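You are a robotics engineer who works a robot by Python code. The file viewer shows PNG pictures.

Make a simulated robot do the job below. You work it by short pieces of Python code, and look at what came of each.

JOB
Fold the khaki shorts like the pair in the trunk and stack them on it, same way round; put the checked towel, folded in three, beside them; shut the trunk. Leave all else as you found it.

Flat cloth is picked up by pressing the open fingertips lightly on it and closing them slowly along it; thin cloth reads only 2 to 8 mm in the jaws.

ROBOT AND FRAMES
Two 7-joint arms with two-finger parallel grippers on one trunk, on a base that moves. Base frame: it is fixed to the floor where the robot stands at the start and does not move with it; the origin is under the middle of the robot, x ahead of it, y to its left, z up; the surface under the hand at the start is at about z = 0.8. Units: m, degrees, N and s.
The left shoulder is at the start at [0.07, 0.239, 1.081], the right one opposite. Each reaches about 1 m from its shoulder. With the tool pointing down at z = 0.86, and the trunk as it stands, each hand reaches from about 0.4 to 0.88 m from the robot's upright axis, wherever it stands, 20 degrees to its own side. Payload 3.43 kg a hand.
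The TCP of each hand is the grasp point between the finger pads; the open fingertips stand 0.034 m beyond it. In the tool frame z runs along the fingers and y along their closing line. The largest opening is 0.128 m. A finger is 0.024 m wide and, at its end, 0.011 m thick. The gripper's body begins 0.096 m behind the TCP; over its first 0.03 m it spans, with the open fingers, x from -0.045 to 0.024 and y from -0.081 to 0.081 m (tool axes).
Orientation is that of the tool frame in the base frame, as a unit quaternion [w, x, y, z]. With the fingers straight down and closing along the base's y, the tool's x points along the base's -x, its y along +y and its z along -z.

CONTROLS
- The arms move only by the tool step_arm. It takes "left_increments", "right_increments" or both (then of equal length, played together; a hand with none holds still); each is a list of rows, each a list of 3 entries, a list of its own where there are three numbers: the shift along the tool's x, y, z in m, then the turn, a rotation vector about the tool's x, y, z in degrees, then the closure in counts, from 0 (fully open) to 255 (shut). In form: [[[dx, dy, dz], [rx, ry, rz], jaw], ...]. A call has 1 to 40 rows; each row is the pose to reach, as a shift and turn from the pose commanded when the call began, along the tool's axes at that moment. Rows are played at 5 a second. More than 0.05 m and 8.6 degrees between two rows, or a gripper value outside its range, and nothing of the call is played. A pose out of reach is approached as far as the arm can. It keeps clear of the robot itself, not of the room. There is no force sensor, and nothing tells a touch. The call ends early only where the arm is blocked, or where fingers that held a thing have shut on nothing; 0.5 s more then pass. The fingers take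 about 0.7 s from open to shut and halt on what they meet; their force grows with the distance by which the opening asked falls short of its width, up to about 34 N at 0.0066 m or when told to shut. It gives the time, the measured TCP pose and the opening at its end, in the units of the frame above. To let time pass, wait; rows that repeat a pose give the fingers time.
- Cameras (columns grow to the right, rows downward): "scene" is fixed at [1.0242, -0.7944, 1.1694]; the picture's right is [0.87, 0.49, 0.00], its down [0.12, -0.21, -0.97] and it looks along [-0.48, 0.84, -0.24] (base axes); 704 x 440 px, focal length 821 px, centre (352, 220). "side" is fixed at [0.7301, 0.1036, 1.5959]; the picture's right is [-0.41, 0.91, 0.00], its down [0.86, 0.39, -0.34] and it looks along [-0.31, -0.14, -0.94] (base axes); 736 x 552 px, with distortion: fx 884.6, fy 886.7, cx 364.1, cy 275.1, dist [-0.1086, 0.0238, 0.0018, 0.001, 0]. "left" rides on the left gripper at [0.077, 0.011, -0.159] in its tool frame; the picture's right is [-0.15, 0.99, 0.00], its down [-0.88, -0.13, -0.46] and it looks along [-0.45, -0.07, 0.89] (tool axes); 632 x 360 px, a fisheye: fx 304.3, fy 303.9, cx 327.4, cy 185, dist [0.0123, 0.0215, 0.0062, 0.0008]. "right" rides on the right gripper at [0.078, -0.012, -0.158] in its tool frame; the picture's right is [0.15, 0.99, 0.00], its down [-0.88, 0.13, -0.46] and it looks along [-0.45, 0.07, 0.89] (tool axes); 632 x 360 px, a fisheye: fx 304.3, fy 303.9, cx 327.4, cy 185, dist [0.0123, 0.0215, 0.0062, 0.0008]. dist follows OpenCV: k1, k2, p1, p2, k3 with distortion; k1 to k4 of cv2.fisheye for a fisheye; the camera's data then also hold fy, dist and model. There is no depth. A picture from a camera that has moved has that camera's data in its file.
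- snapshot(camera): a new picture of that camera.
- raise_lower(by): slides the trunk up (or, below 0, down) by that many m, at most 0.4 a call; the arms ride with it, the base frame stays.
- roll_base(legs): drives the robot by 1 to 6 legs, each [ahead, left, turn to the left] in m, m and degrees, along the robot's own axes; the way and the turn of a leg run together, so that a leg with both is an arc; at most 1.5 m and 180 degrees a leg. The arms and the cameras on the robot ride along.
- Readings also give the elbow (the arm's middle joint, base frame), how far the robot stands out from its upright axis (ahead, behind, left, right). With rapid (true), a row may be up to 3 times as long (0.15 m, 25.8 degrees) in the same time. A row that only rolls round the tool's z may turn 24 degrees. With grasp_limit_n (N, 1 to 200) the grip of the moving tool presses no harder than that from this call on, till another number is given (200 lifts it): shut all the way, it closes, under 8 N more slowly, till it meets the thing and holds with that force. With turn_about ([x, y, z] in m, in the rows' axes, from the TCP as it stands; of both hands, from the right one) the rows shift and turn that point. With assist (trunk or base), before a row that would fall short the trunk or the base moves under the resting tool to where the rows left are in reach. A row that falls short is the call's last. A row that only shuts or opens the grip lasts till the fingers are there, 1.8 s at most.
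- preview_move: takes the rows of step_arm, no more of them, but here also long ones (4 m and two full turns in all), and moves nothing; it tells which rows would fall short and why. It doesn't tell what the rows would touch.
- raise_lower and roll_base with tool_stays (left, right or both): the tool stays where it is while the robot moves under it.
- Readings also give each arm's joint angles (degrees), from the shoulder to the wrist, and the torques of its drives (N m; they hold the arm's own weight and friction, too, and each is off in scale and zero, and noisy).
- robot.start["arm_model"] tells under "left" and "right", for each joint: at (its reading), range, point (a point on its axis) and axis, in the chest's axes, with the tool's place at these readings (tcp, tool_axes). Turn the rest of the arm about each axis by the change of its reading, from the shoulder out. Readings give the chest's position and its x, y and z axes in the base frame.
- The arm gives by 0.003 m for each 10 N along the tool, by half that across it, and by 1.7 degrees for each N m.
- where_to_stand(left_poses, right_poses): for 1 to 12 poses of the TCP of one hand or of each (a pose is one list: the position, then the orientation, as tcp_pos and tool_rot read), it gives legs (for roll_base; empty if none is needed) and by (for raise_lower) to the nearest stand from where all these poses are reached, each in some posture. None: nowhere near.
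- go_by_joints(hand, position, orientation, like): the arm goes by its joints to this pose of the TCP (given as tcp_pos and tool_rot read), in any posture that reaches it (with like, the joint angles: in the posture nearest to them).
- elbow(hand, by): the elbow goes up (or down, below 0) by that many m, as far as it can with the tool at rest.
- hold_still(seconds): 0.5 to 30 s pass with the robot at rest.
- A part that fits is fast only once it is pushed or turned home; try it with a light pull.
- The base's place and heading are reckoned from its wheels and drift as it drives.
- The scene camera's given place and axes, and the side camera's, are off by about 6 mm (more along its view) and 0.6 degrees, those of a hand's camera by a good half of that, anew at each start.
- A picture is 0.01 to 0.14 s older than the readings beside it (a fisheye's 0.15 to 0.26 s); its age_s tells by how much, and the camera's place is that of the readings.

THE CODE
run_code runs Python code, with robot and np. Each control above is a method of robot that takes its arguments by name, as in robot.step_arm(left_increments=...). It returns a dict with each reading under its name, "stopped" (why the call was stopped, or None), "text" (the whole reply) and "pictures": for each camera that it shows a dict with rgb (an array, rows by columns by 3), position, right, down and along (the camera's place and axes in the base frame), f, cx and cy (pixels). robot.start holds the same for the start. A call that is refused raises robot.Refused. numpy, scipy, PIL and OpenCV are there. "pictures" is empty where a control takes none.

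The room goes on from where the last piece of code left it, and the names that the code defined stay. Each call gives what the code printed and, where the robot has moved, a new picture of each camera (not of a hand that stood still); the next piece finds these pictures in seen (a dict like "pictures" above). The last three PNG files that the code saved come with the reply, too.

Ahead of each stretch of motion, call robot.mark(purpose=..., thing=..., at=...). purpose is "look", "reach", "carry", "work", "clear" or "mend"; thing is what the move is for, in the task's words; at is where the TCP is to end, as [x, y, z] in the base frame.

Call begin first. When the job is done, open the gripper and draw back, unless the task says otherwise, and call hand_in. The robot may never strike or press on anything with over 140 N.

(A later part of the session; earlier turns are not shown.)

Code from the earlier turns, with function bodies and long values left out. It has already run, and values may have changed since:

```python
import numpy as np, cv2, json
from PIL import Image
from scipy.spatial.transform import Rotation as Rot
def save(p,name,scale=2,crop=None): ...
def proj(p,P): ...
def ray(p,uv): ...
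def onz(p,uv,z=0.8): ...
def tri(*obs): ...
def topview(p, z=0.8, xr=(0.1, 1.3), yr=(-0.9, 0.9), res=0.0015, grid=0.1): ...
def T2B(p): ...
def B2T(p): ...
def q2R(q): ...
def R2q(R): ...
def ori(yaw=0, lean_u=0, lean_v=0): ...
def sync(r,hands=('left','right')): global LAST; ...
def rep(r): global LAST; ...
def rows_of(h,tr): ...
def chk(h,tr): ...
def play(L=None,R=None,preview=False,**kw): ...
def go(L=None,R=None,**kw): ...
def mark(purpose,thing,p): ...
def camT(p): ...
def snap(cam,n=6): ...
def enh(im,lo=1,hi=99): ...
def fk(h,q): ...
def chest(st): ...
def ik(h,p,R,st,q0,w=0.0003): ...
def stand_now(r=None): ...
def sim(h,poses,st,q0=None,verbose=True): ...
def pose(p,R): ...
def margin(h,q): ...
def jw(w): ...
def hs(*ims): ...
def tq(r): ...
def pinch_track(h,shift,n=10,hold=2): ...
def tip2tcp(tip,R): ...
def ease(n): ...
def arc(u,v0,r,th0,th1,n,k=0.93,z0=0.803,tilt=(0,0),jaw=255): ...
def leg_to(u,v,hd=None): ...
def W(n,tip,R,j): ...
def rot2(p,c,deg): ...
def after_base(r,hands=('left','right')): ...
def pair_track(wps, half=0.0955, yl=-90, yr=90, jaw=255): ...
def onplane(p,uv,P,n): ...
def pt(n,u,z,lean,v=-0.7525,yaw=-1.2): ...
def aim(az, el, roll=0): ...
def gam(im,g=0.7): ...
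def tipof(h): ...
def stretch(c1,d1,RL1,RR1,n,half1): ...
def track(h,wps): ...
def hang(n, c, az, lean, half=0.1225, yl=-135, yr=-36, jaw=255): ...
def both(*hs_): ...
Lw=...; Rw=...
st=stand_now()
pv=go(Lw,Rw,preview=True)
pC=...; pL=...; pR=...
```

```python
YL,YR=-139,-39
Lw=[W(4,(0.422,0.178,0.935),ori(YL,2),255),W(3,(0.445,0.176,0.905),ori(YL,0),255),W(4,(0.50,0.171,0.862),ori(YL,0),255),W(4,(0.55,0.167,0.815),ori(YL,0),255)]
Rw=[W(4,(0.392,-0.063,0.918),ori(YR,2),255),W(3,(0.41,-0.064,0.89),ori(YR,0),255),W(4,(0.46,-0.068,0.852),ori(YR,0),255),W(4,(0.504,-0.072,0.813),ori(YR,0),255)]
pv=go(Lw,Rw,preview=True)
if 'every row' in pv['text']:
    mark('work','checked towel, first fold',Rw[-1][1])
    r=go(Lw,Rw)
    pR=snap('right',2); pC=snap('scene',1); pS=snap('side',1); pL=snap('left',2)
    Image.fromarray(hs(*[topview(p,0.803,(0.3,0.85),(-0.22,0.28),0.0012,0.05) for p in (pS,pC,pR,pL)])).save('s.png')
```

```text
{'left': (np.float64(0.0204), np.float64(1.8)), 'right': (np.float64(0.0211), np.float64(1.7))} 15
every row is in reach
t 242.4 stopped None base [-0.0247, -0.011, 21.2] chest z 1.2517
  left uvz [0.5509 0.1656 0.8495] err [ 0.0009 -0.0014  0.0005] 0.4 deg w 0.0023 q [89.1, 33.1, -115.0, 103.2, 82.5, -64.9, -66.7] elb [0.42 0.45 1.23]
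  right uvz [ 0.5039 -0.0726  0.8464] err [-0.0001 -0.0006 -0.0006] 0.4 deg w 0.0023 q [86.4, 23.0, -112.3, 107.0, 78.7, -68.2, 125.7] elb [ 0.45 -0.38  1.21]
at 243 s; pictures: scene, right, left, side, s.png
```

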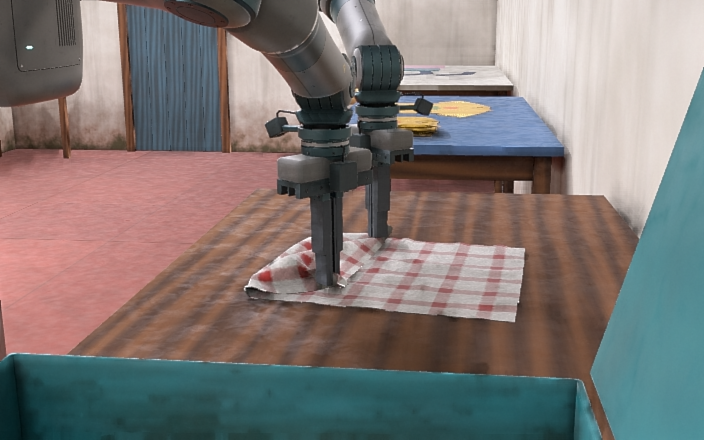

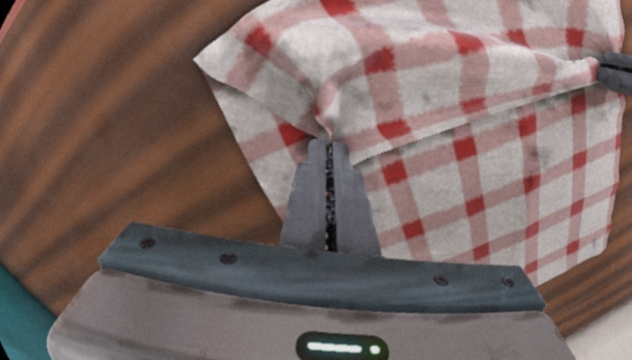

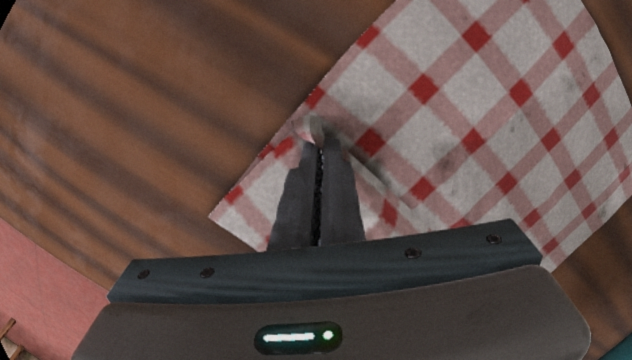

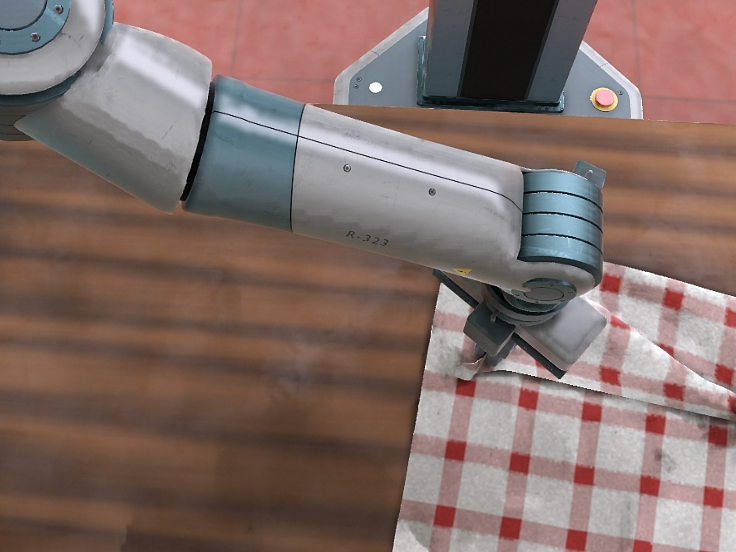

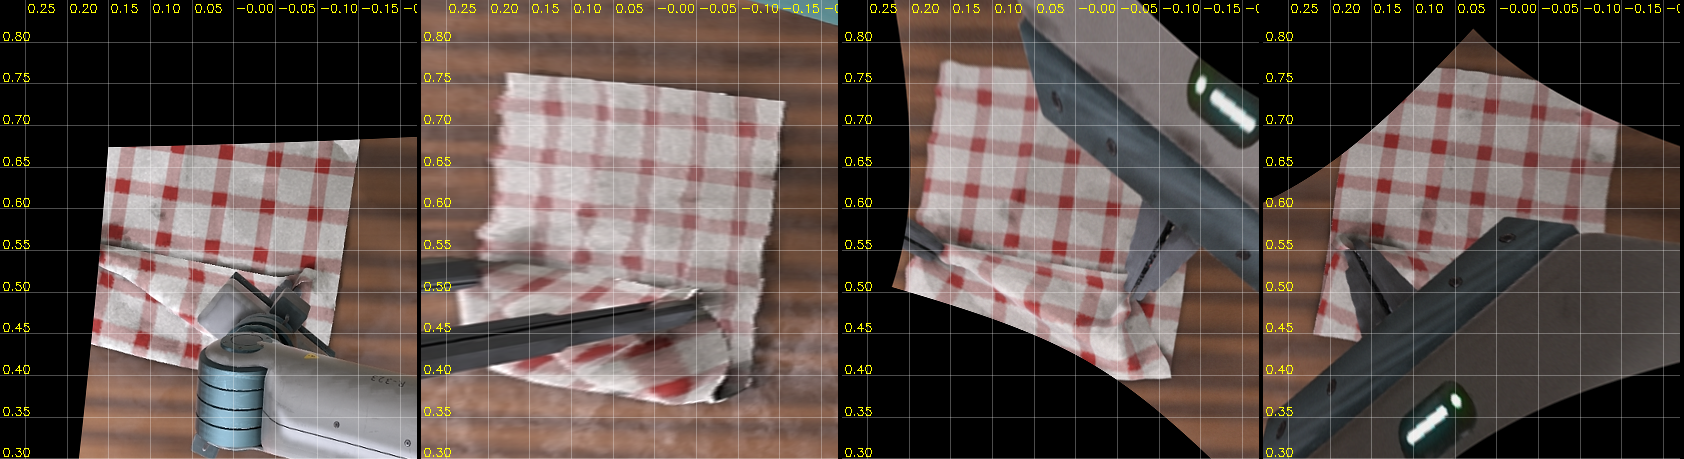

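```python
pR=snap('right',6); pC=snap('scene',4); pS=snap('side',2); pL=snap('left',6)
save(gam(pR['rgb'][0:300,180:632],1),'r.png',3.3); save(gam(pC['rgb'][215:330,235:540],1),'c.png',5); save(gam(pL['rgb'][0:280,190:632],1),'l.png',3.3)
```

```text
at 243 s; pictures: r.png, c.png, l.png
```

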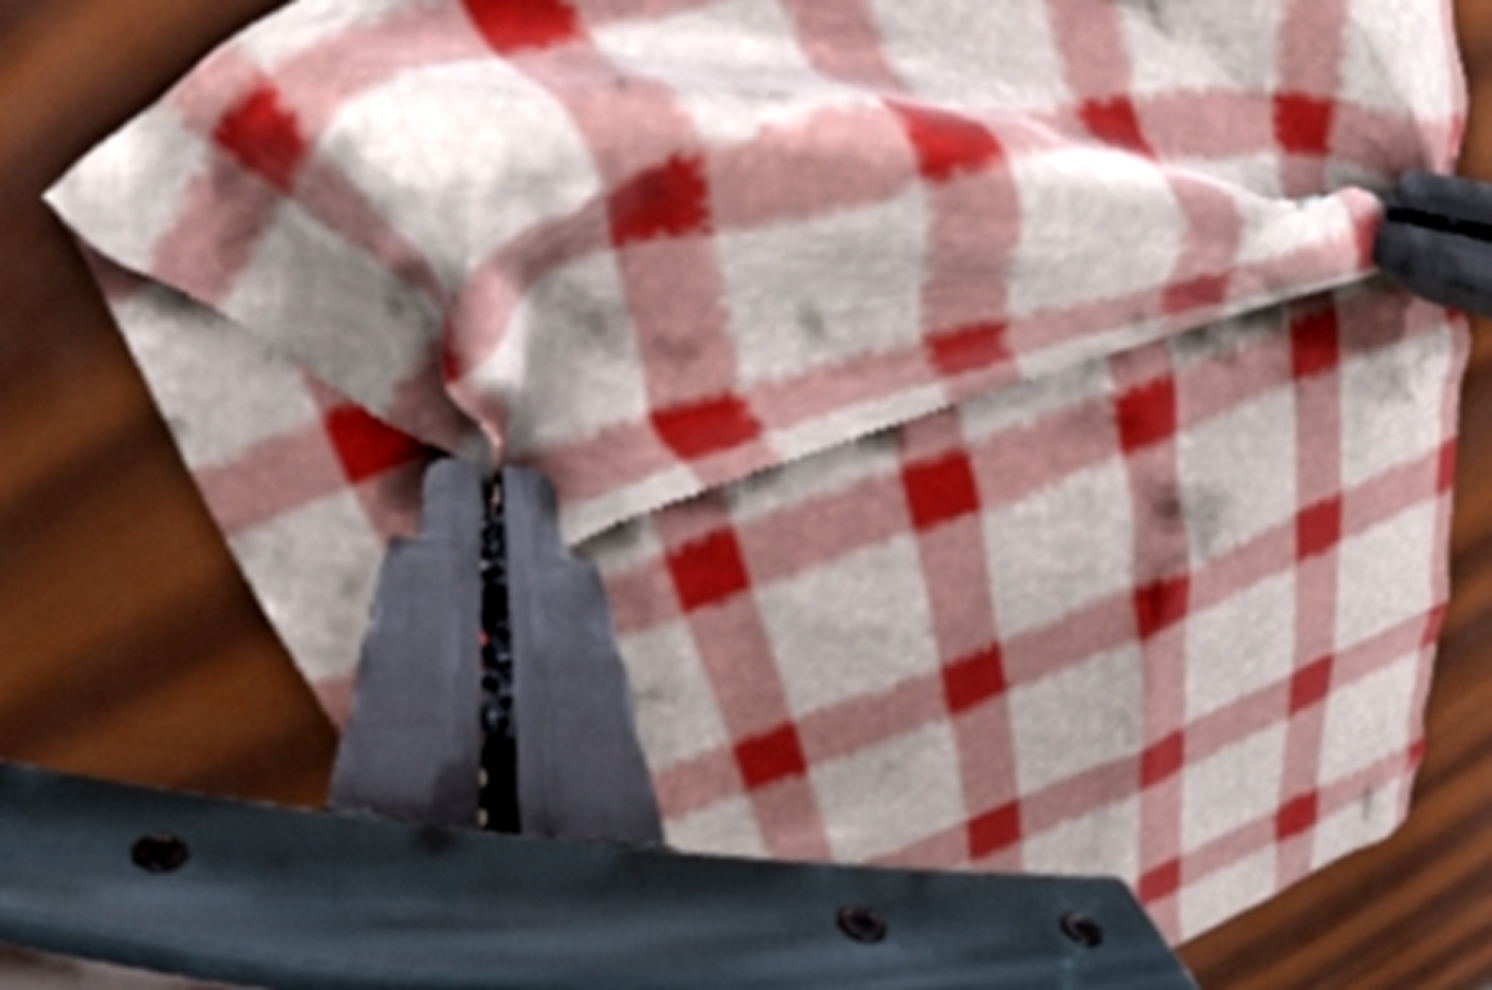

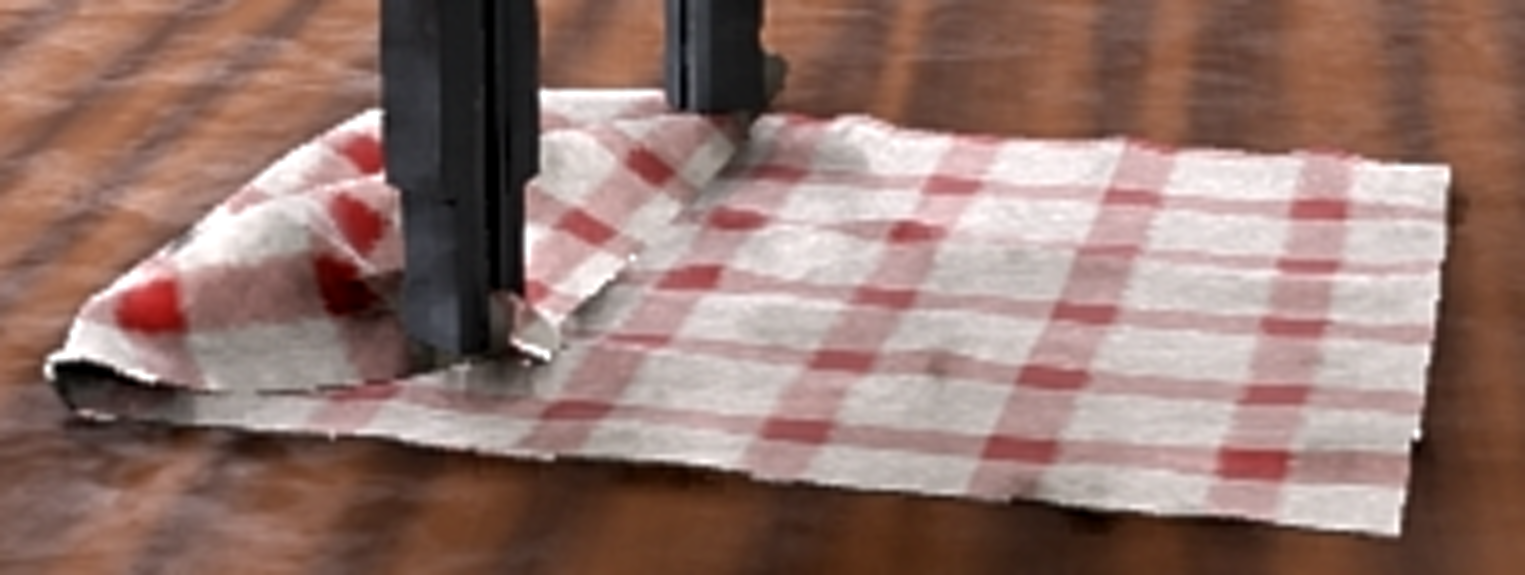

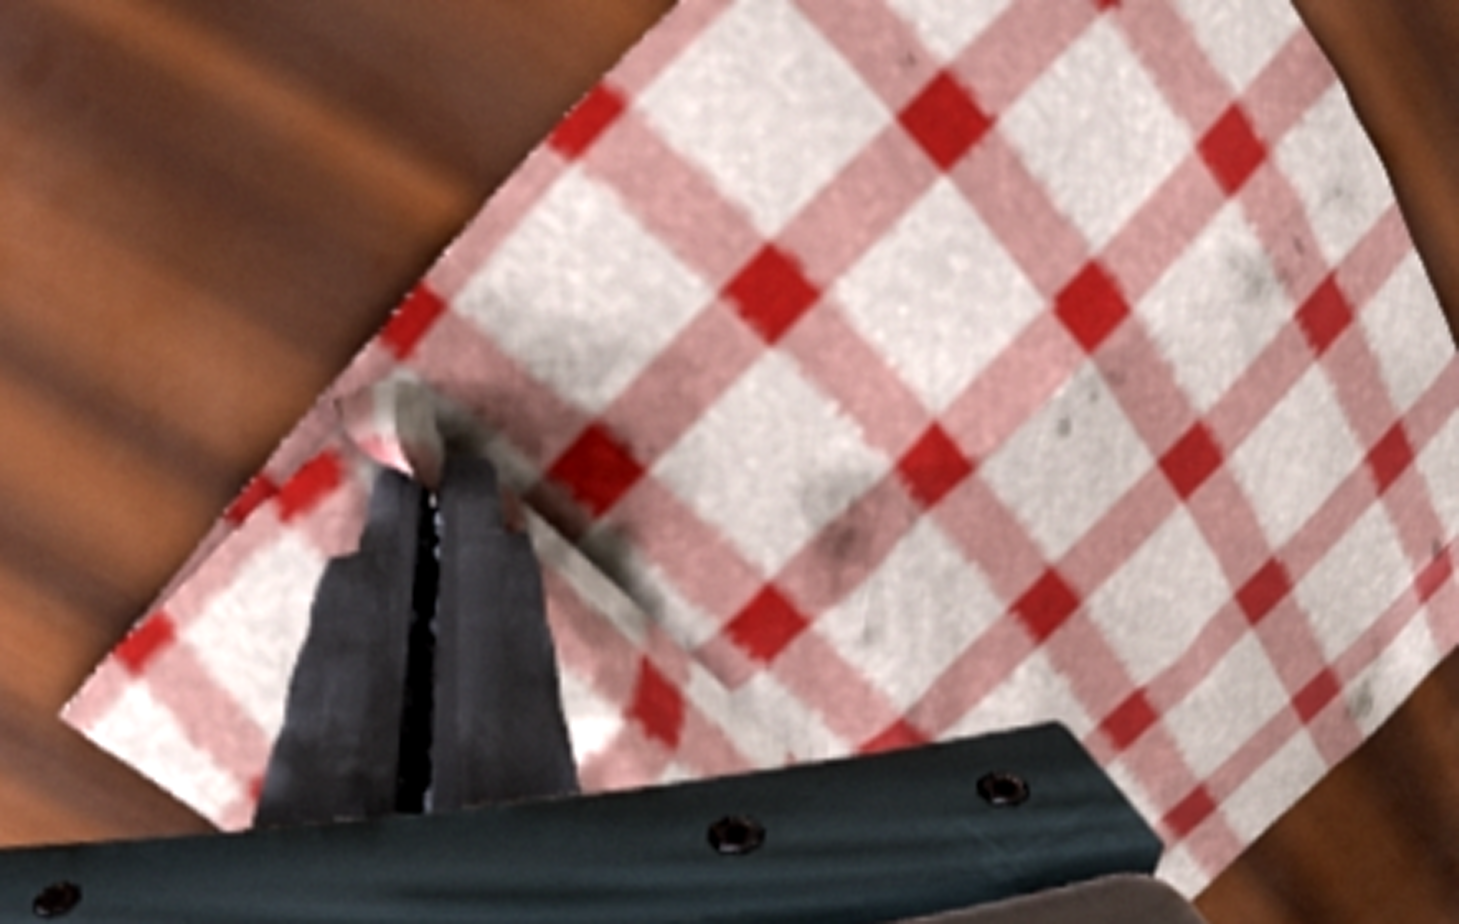

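```python
Lw=[W(3,(0.562,0.167,0.81),ori(YL),255),W(5,(0.583,0.181,0.809),ori(YL),jw(0.04)),W(3,(0.596,0.192,0.811),ori(YL),jw(0.045)),W(6,(0.61,0.20,0.92),ori(YL+20),jw(0.058))]
Rw=[W(3,(0.517,-0.073,0.809),ori(YR),255),W(5,(0.542,-0.096,0.808),ori(YR),jw(0.052)),W(3,(0.556,-0.11,0.81),ori(YR),jw(0.056)),W(6,(0.585,-0.125,0.92),ori(YR+12),jw(0.058))]
pv=go(Lw,Rw,preview=True)
if 'every row' in pv['text']:
    mark('clear','checked towel',Rw[-1][1])
    r=go(Lw,Rw)
    pR=snap('right',2); pC=snap('scene',2); pS=snap('side',1); pL=snap('left',2)
    Image.fromarray(hs(*[topview(p,0.803,(0.3,0.85),(-0.22,0.28),0.0012,0.05) for p in (pS,pC,pR,pL)])).save('s.png')
    save(gam(pC['rgb'][215:330,235:540],1),'c.png',5)
```

```text
{'left': (np.float64(0.025), np.float64(3.3)), 'right': (np.float64(0.0258), np.float64(2.0))} 17
every row is in reach
t 247.4 stopped None base [-0.0247, -0.011, 21.2] chest z 1.2503
  left uvz [0.6106 0.1981 0.9543] err [ 0.0006 -0.0019  0.0003] 0.5 deg w 0.0589 q [97.3, 35.5, -110.2, 96.3, 93.8, -73.1, -59.2] elb [0.41 0.46 1.29]
  right uvz [ 0.5848 -0.1257  0.9535] err [-0.0002 -0.0007 -0.0005] 0.4 deg w 0.0566 q [96.1, 28.2, -108.1, 99.0, 92.5, -74.0, 96.4] elb [ 0.43 -0.42  1.28]
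at 247 s; pictures: scene, right, left, side, s.png, c.png
```

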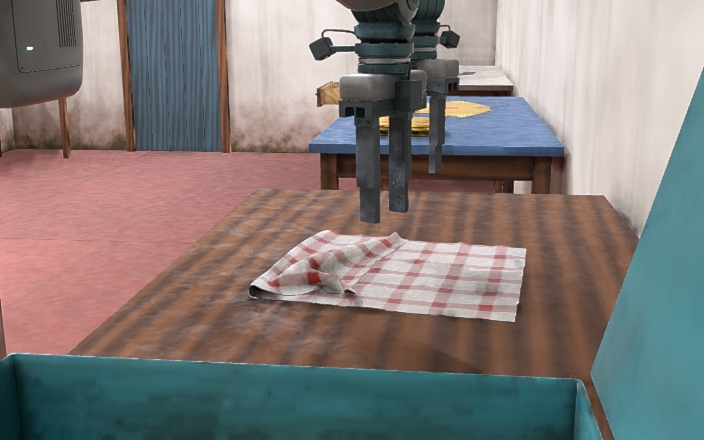

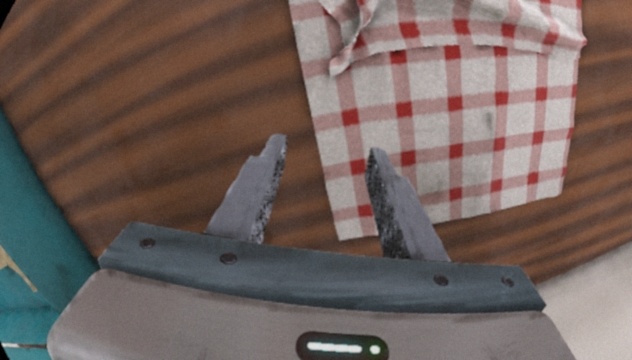

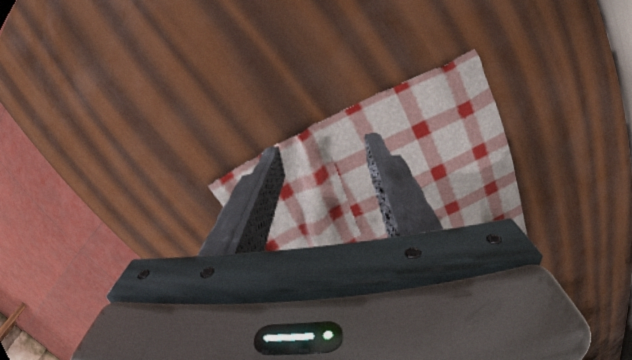

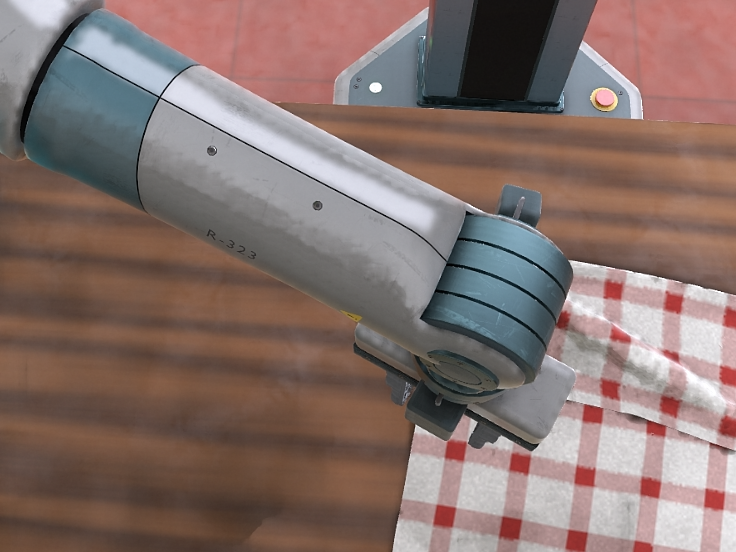

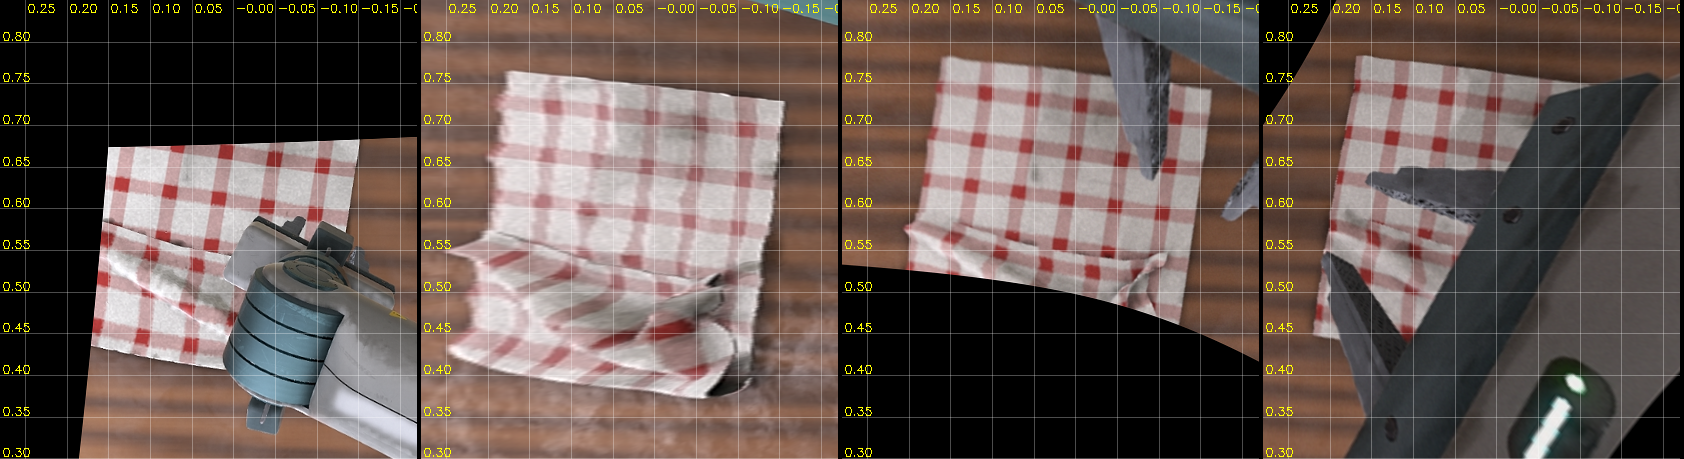

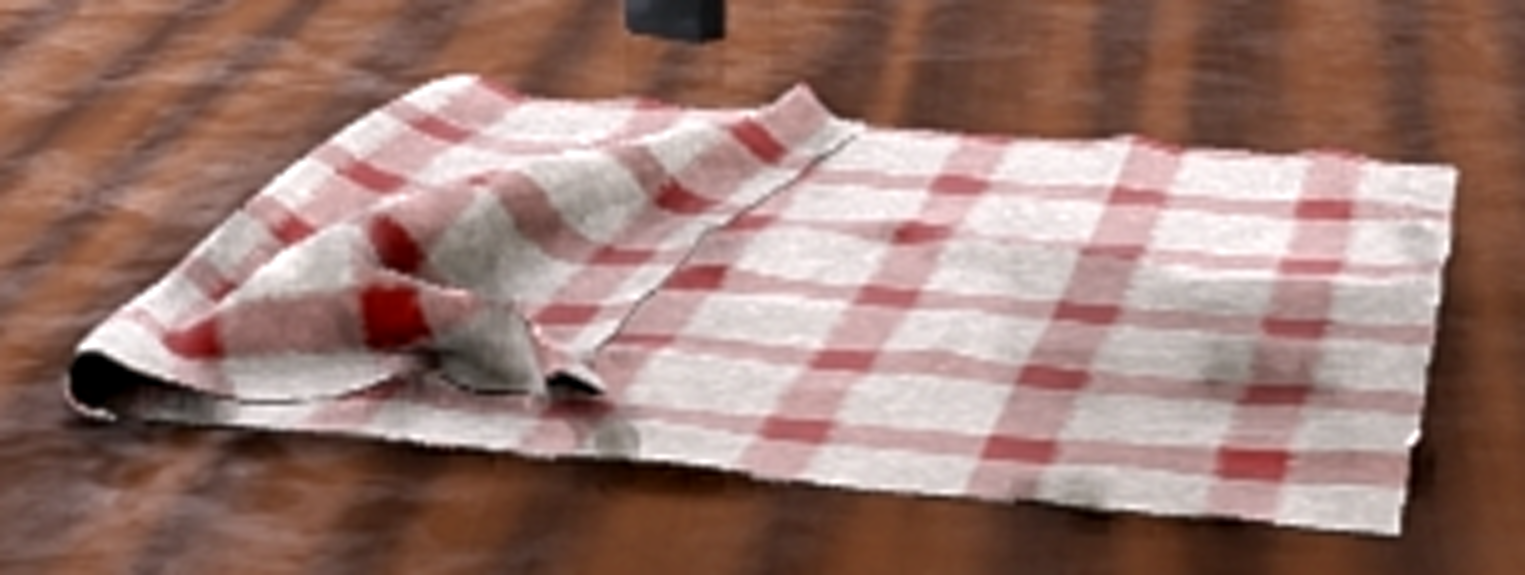

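```python
print('S',onz(pR,(562,193),0.802),onz(pL,(475.5,50),0.802),'R',onz(pR,(339.5,240),0.802))
PSI=-6.8
eL=np.array([np.cos(np.radians(PSI)),np.sin(np.radians(PSI)),0]); eW=np.array([-eL[1],eL[0],0])
C0=np.array([0.7625,0.002,0.0])
def tw(s,w,z): return C0-s*eL+w*eW+np.array([0,0,z])
def tori(h,lean=0): return Rot.from_euler('z',PSI,degrees=True).as_matrix()@ori(-90 if h=='left' else 90,lean)
Lw=[W(17,tw(0.033,0.14,0.85),tori('left'),jw(0.054))]; Rw=[W(17,tw(0.033,-0.14,0.85),tori('right'),jw(0.054))]
pv=go(Lw,Rw,preview=True)
if 'every row' in pv['text']:
    mark('reach','checked towel, far edge',tip2tcp(tw(0.033,-0.14,0.801),tori('right')))
    r=go(Lw,Rw)
    pR=snap('right',3); pC=snap('scene',1); pS=snap('side',1); pL=snap('left',3)
    Image.fromarray(hs(*[topview(p,0.802,(0.35,0.85),(-0.22,0.28),0.0008,0.05) for p in (pS,pR,pL)])).save('s.png')
```

```text
S [0.7829 0.164  0.802 ] [0.7845 0.1658 0.802 ] R [ 0.7435 -0.1623  0.802 ]
{'left': (np.float64(0.012), np.float64(1.6)), 'right': (np.float64(0.0107), np.float64(8.1))} 17
every row is in reach
t 251.2 stopped None base [-0.0247, -0.011, 21.2] chest z 1.252
  left uvz [0.7475 0.1427 0.8858] err [ 0.0012 -0.0022  0.0018] 0.4 deg w 0.0558 q [87.1, 14.9, -108.6, 53.6, 99.1, -72.4, -58.4] elb [0.47 0.32 1.22]
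  right uvz [ 0.7128 -0.1339  0.8841] err [-0.0004 -0.0008  0.0001] 0.5 deg w 0.0534 q [86.5, 17.9, -105.7, 64.4, 93.9, -73.0, -36.7] elb [ 0.46 -0.34  1.22]
at 251 s; pictures: scene, right, left, side, s.png
```

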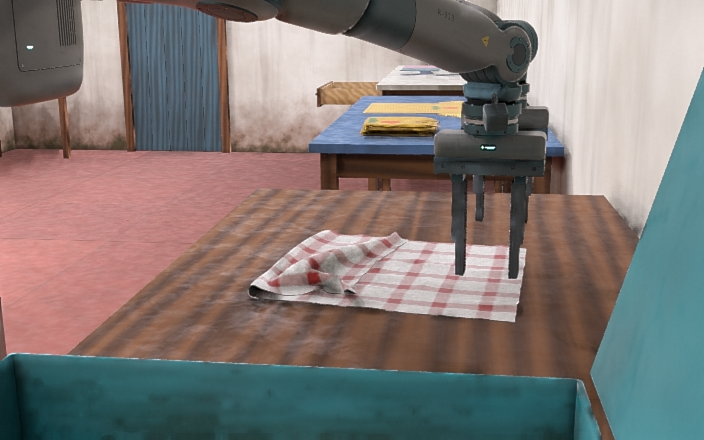

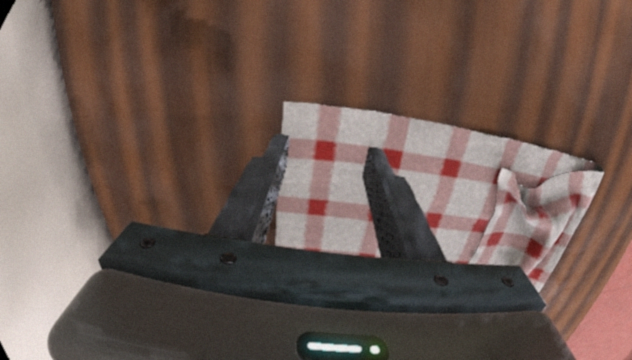

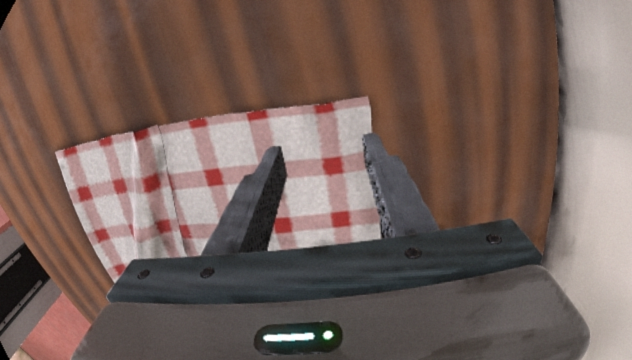

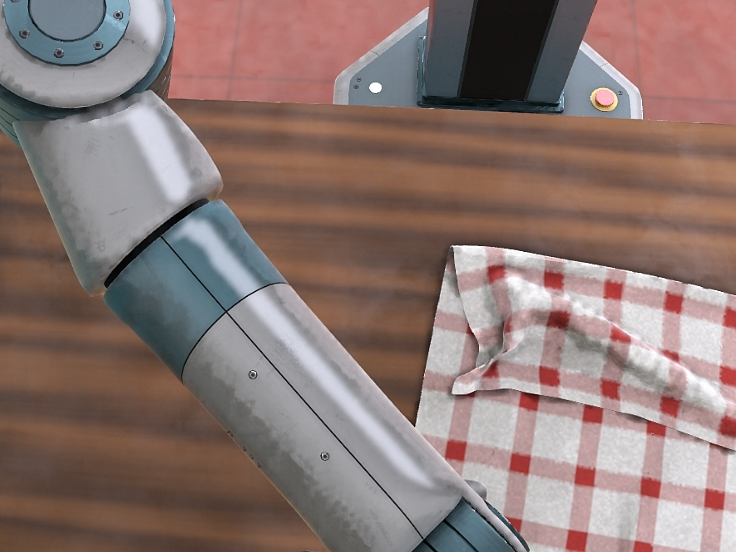

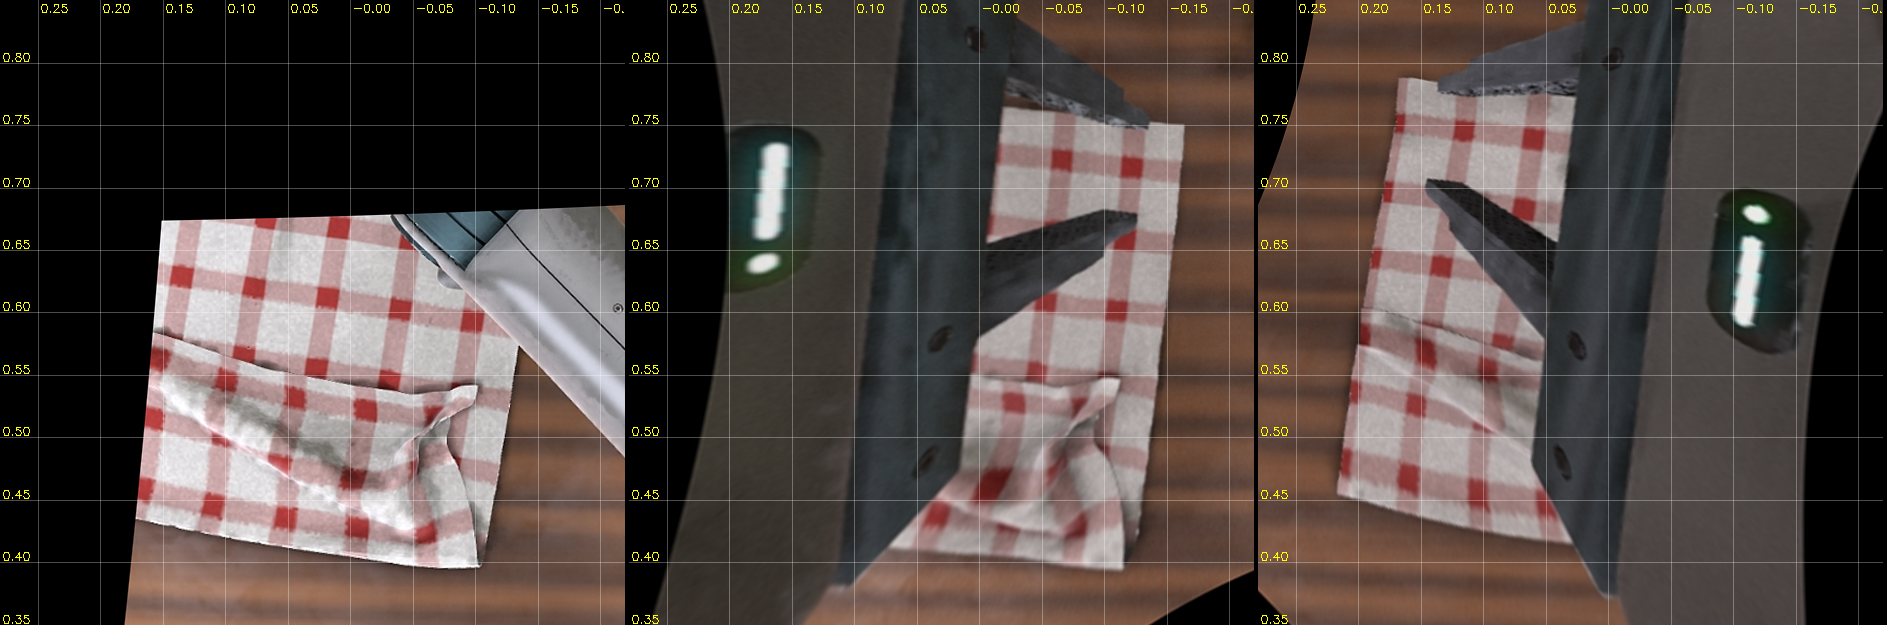

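```python
RLs=ori(-100); RRs=ori(141)
cl=np.array([0.512,0.135,0]); dl=np.array([np.cos(np.radians(-10)),np.sin(np.radians(-10)),0])
Lw=[(9,cl+(0.01,0,0.875),RLs,jw(0.094)),(4,cl+(0,0,0.8335),None,None)]
Rw=[(9,(0.52,-0.075,0.878),RRs,jw(0.034)),(4,(0.514,-0.072,0.8335),None,None)]
pv=go(Lw,Rw,preview=True)
if 'every row' in pv['text']:
    mark('mend','checked towel, smooth the first flap',Rw[-1][1])
    r=go(Lw,Rw); tq(r)
    pR=snap('right',2); pL=snap('left',2); pC=snap('scene',1)
    save(hs(pR['rgb'][30:260,200:460],pL['rgb'][30:260,200:460]),'l.png',3)
```

```text
{'left': (np.float64(0.0332), np.float64(0.4)), 'right': (np.float64(0.03), np.float64(6.4))} 13
every row is in reach
t 254.1 stopped None base [-0.0247, -0.011, 21.2] chest z 1.252
  left uvz [0.5137 0.1322 0.8363] err [ 0.0017 -0.0028  0.0028] 0.3 deg w 0.094 q [88.5, 29.8, -117.0, 107.9, 78.9, -63.9, -18.3] elb [0.43 0.42 1.23]
  right uvz [ 0.5139 -0.0719  0.8357] err [-0.0001  0.0001  0.0022] 0.4 deg w 0.0343 q [85.4, 22.3, -112.5, 104.2, 78.6, -67.6, -56.1] elb [ 0.45 -0.38  1.21]
   tq [23.45, -0.97, 6.47, 0.99, 0.26, 0.31, -0.07] [22.16, 0.63, 5.17, -0.59, 0.47, 0.01, -0.24]
at 254 s; pictures: scene, right, left, side, l.png
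```

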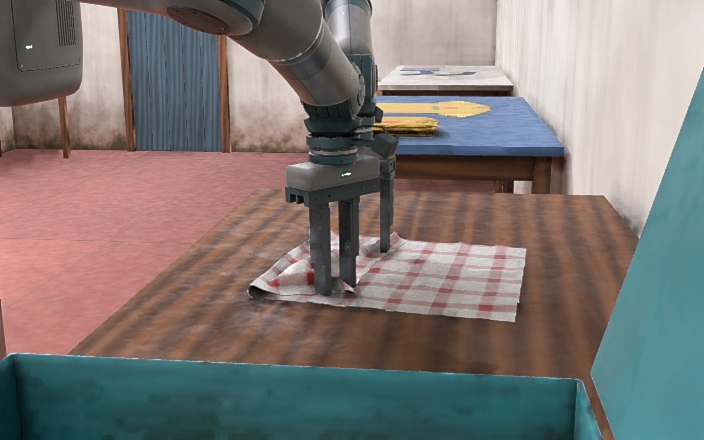

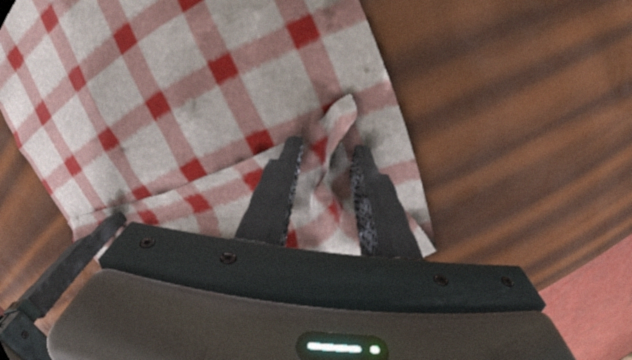

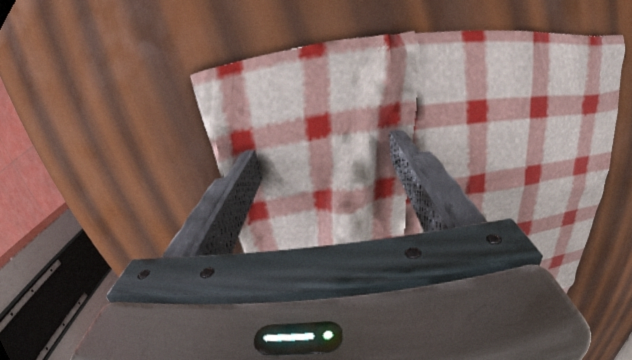

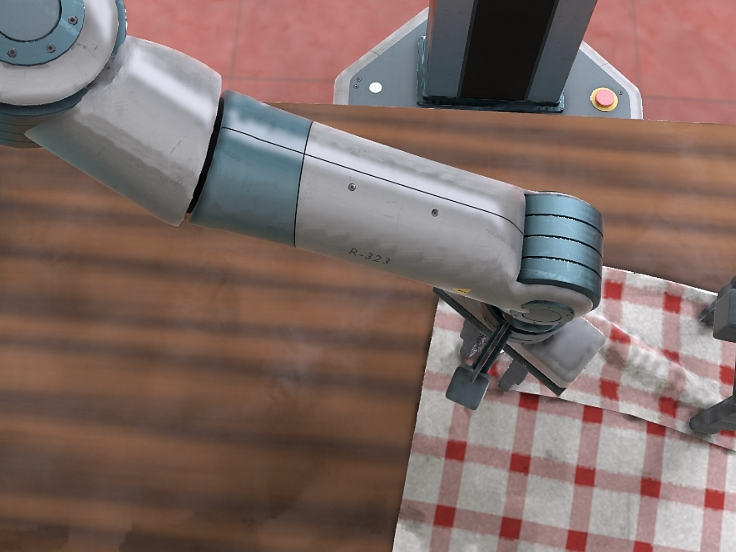

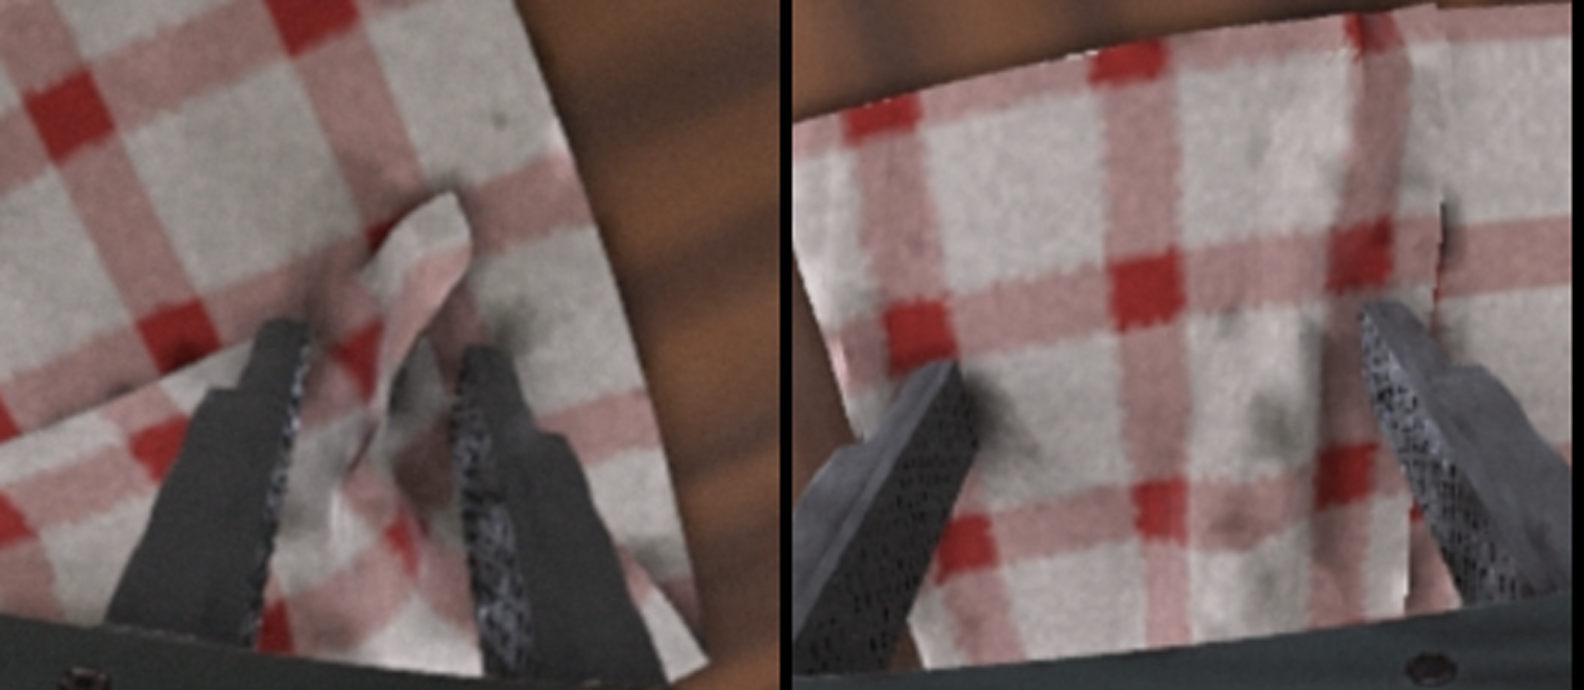

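```python
Lw=[(6,cl-0.007*dl+(0,0,0.8335),None,jw(0.126)),(5,None,None,None),(4,cl+(0.02,0.004,0.885),None,jw(0.11))]
Rw=[(3,None,None,None),(7,(0.536,-0.094,0.8335),None,jw(0.066)),(1,None,None,None),(4,(0.555,-0.105,0.885),ori(134),jw(0.062))]
mark('mend','checked towel, smooth the first flap',(0.536,-0.094,0.835))
r=go(Lw,Rw)
pR=snap('right',2); pL=snap('left',2); pC=snap('scene',2); pS=snap('side',1)
Image.fromarray(hs(*[topview(p,0.803,(0.35,0.85),(-0.22,0.28),0.0008,0.05) for p in (pS,pR,pL)])).save('s.png')
save(gam(pC['rgb'][215:330,235:540],1),'c.png',5)
```

```text
t 258.3 stopped None base [-0.0247, -0.011, 21.2] chest z 1.2505
  left uvz [0.5329 0.1367 0.8861] err [ 0.0009 -0.0023  0.0011] 0.6 deg w 0.1096 q [93.5, 31.0, -115.3, 108.1, 84.7, -66.3, -21.9] elb [0.43 0.43 1.26]
  right uvz [ 0.5544 -0.1049  0.8846] err [-0.0006  0.0001 -0.0004] 0.4 deg w 0.0624 q [90.0, 26.1, -110.2, 101.5, 85.3, -70.2, -57.7] elb [ 0.44 -0.4   1.24]
at 258 s; pictures: scene, right, left, side, s.png, c.png
```

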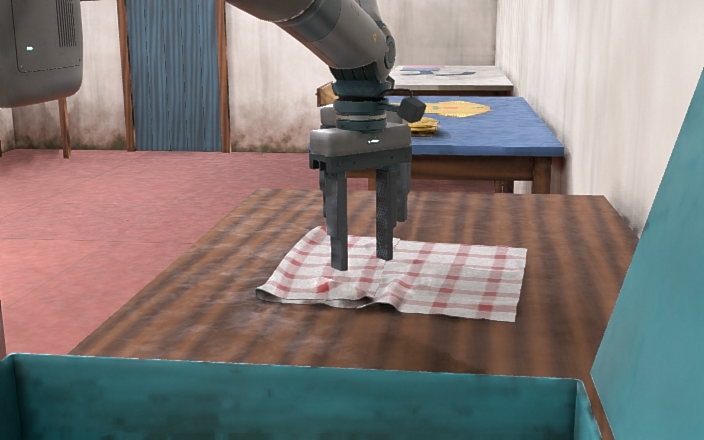

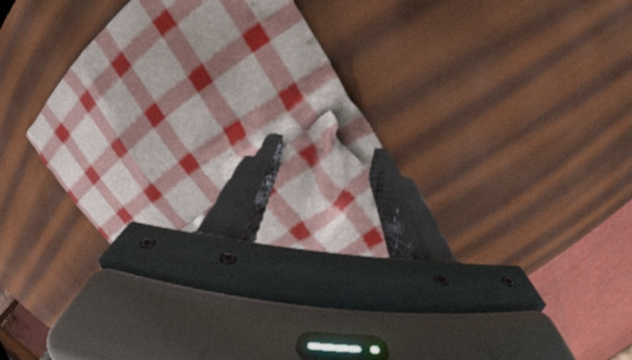

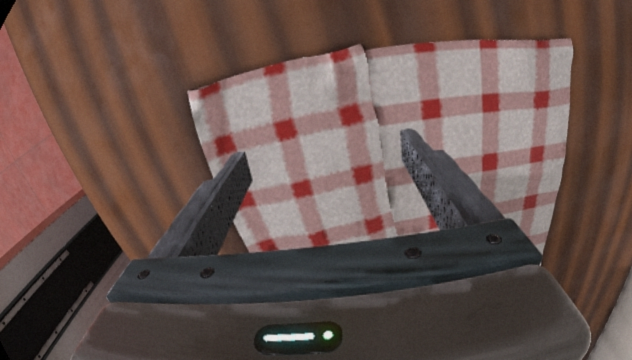

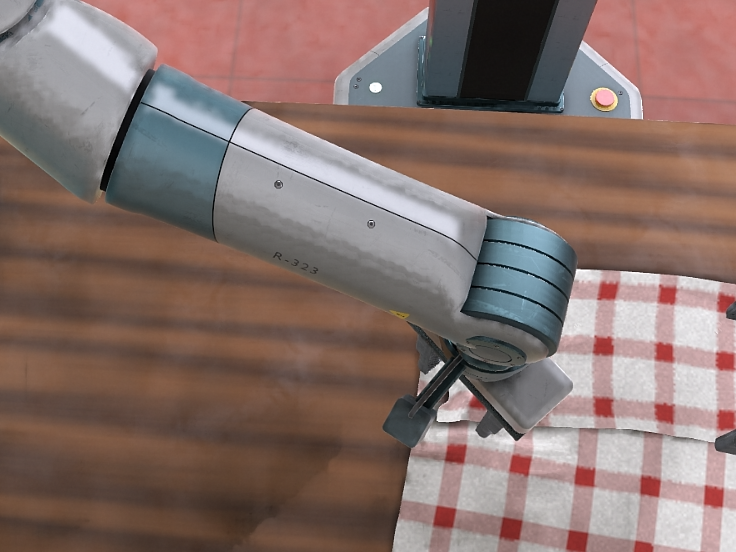

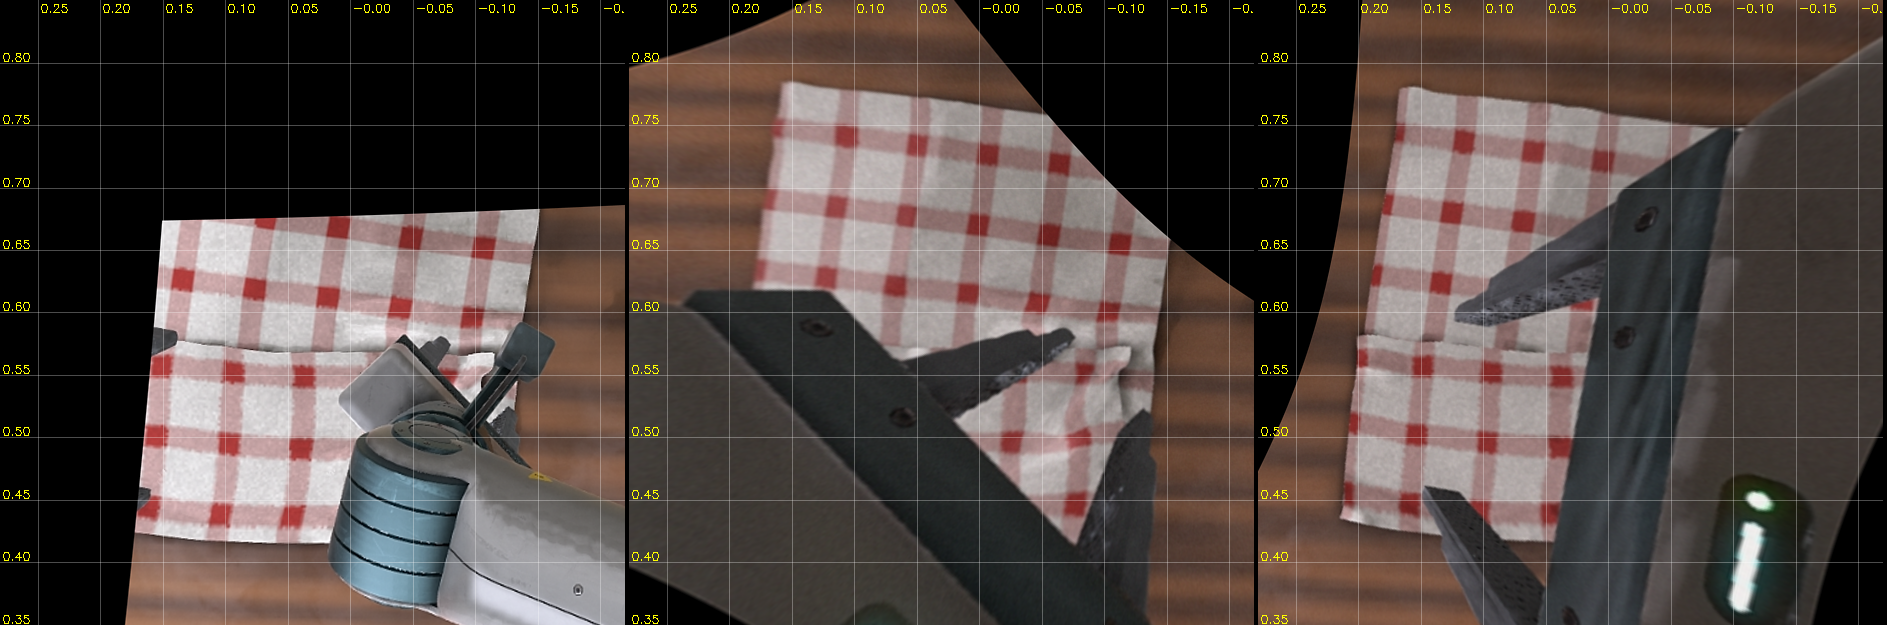

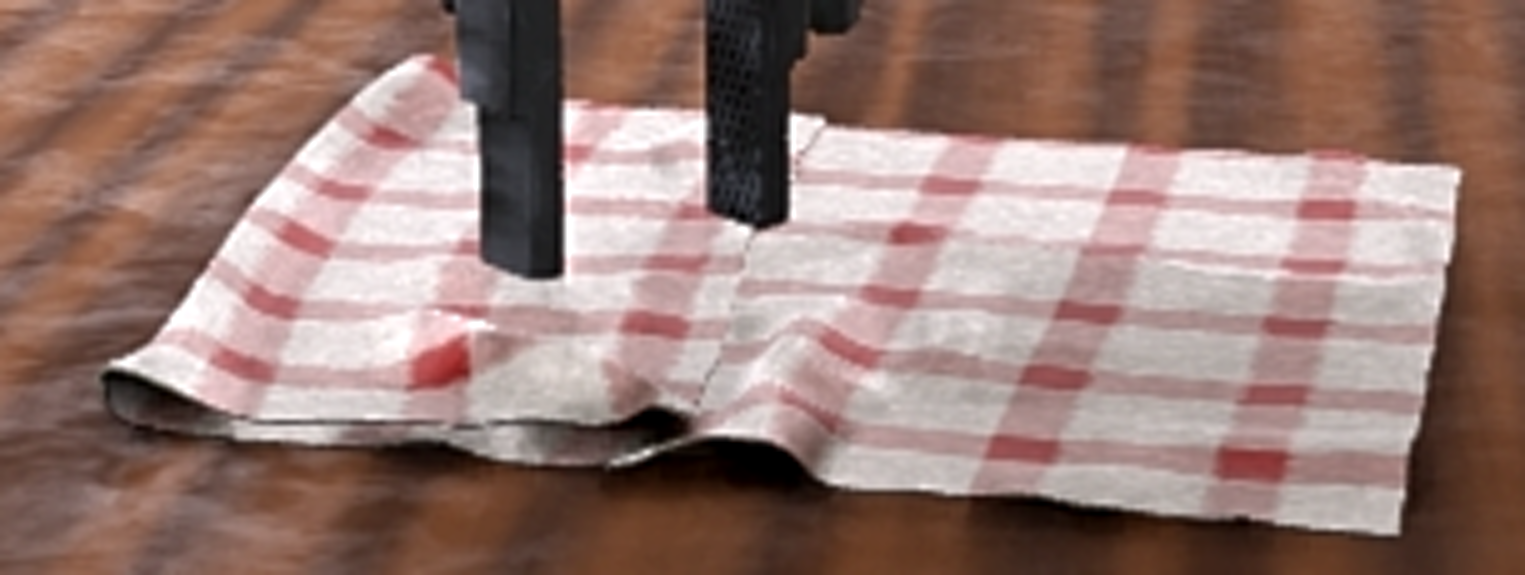

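```python
C0=np.array([0.7645,0.002,0.0])
Lw=[W(10,tw(0.04,0.14,0.84),tori('left'),jw(0.055)),W(4,tw(0.034,0.141,0.7972),tori('left'),None)]
Rw=[W(10,tw(0.04,-0.138,0.84),tori('right'),jw(0.055)),W(4,tw(0.034,-0.138,0.7972),tori('right'),None)]
pv=go(Lw,Rw,preview=True)
if 'every row' in pv['text']:
    mark('reach','checked towel, far edge',Rw[-1][1])
    r=go(Lw,Rw); tq(r)
    pR=snap('right',2); pL=snap('left',2)
    save(hs(pR['rgb'][60:260,220:440],pL['rgb'][60:260,220:440]),'l.png',3)
```

```text
{'left': (np.float64(0.0283), np.float64(0.3)), 'right': (np.float64(0.0208), np.float64(5.1))} 14
every row is in reach
t 262.4 stopped None base [-0.0247, -0.011, 21.2] chest z 1.2521
  left uvz [0.7491 0.1438 0.8356] err [ 0.0016 -0.0022  0.0044] 0.3 deg w 0.0554 q [82.6, 12.4, -109.5, 47.2, 99.0, -69.3, -61.9] elb [0.46 0.3  1.19]
  right uvz [ 0.7149 -0.1313  0.8348] err [ 0.0005 -0.0003  0.0036] 0.2 deg w 0.0554 q [82.4, 15.5, -107.0, 58.8, 93.3, -69.6, -39.6] elb [ 0.46 -0.33  1.19]
   tq [29.52, -0.36, 4.48, -1.6, -0.15, 0.45, -0.16] [25.47, 0.37, 4.12, -1.83, 0.3, 0.27, -0.27]
at 262 s; pictures: scene, right, left, side, l.png
```

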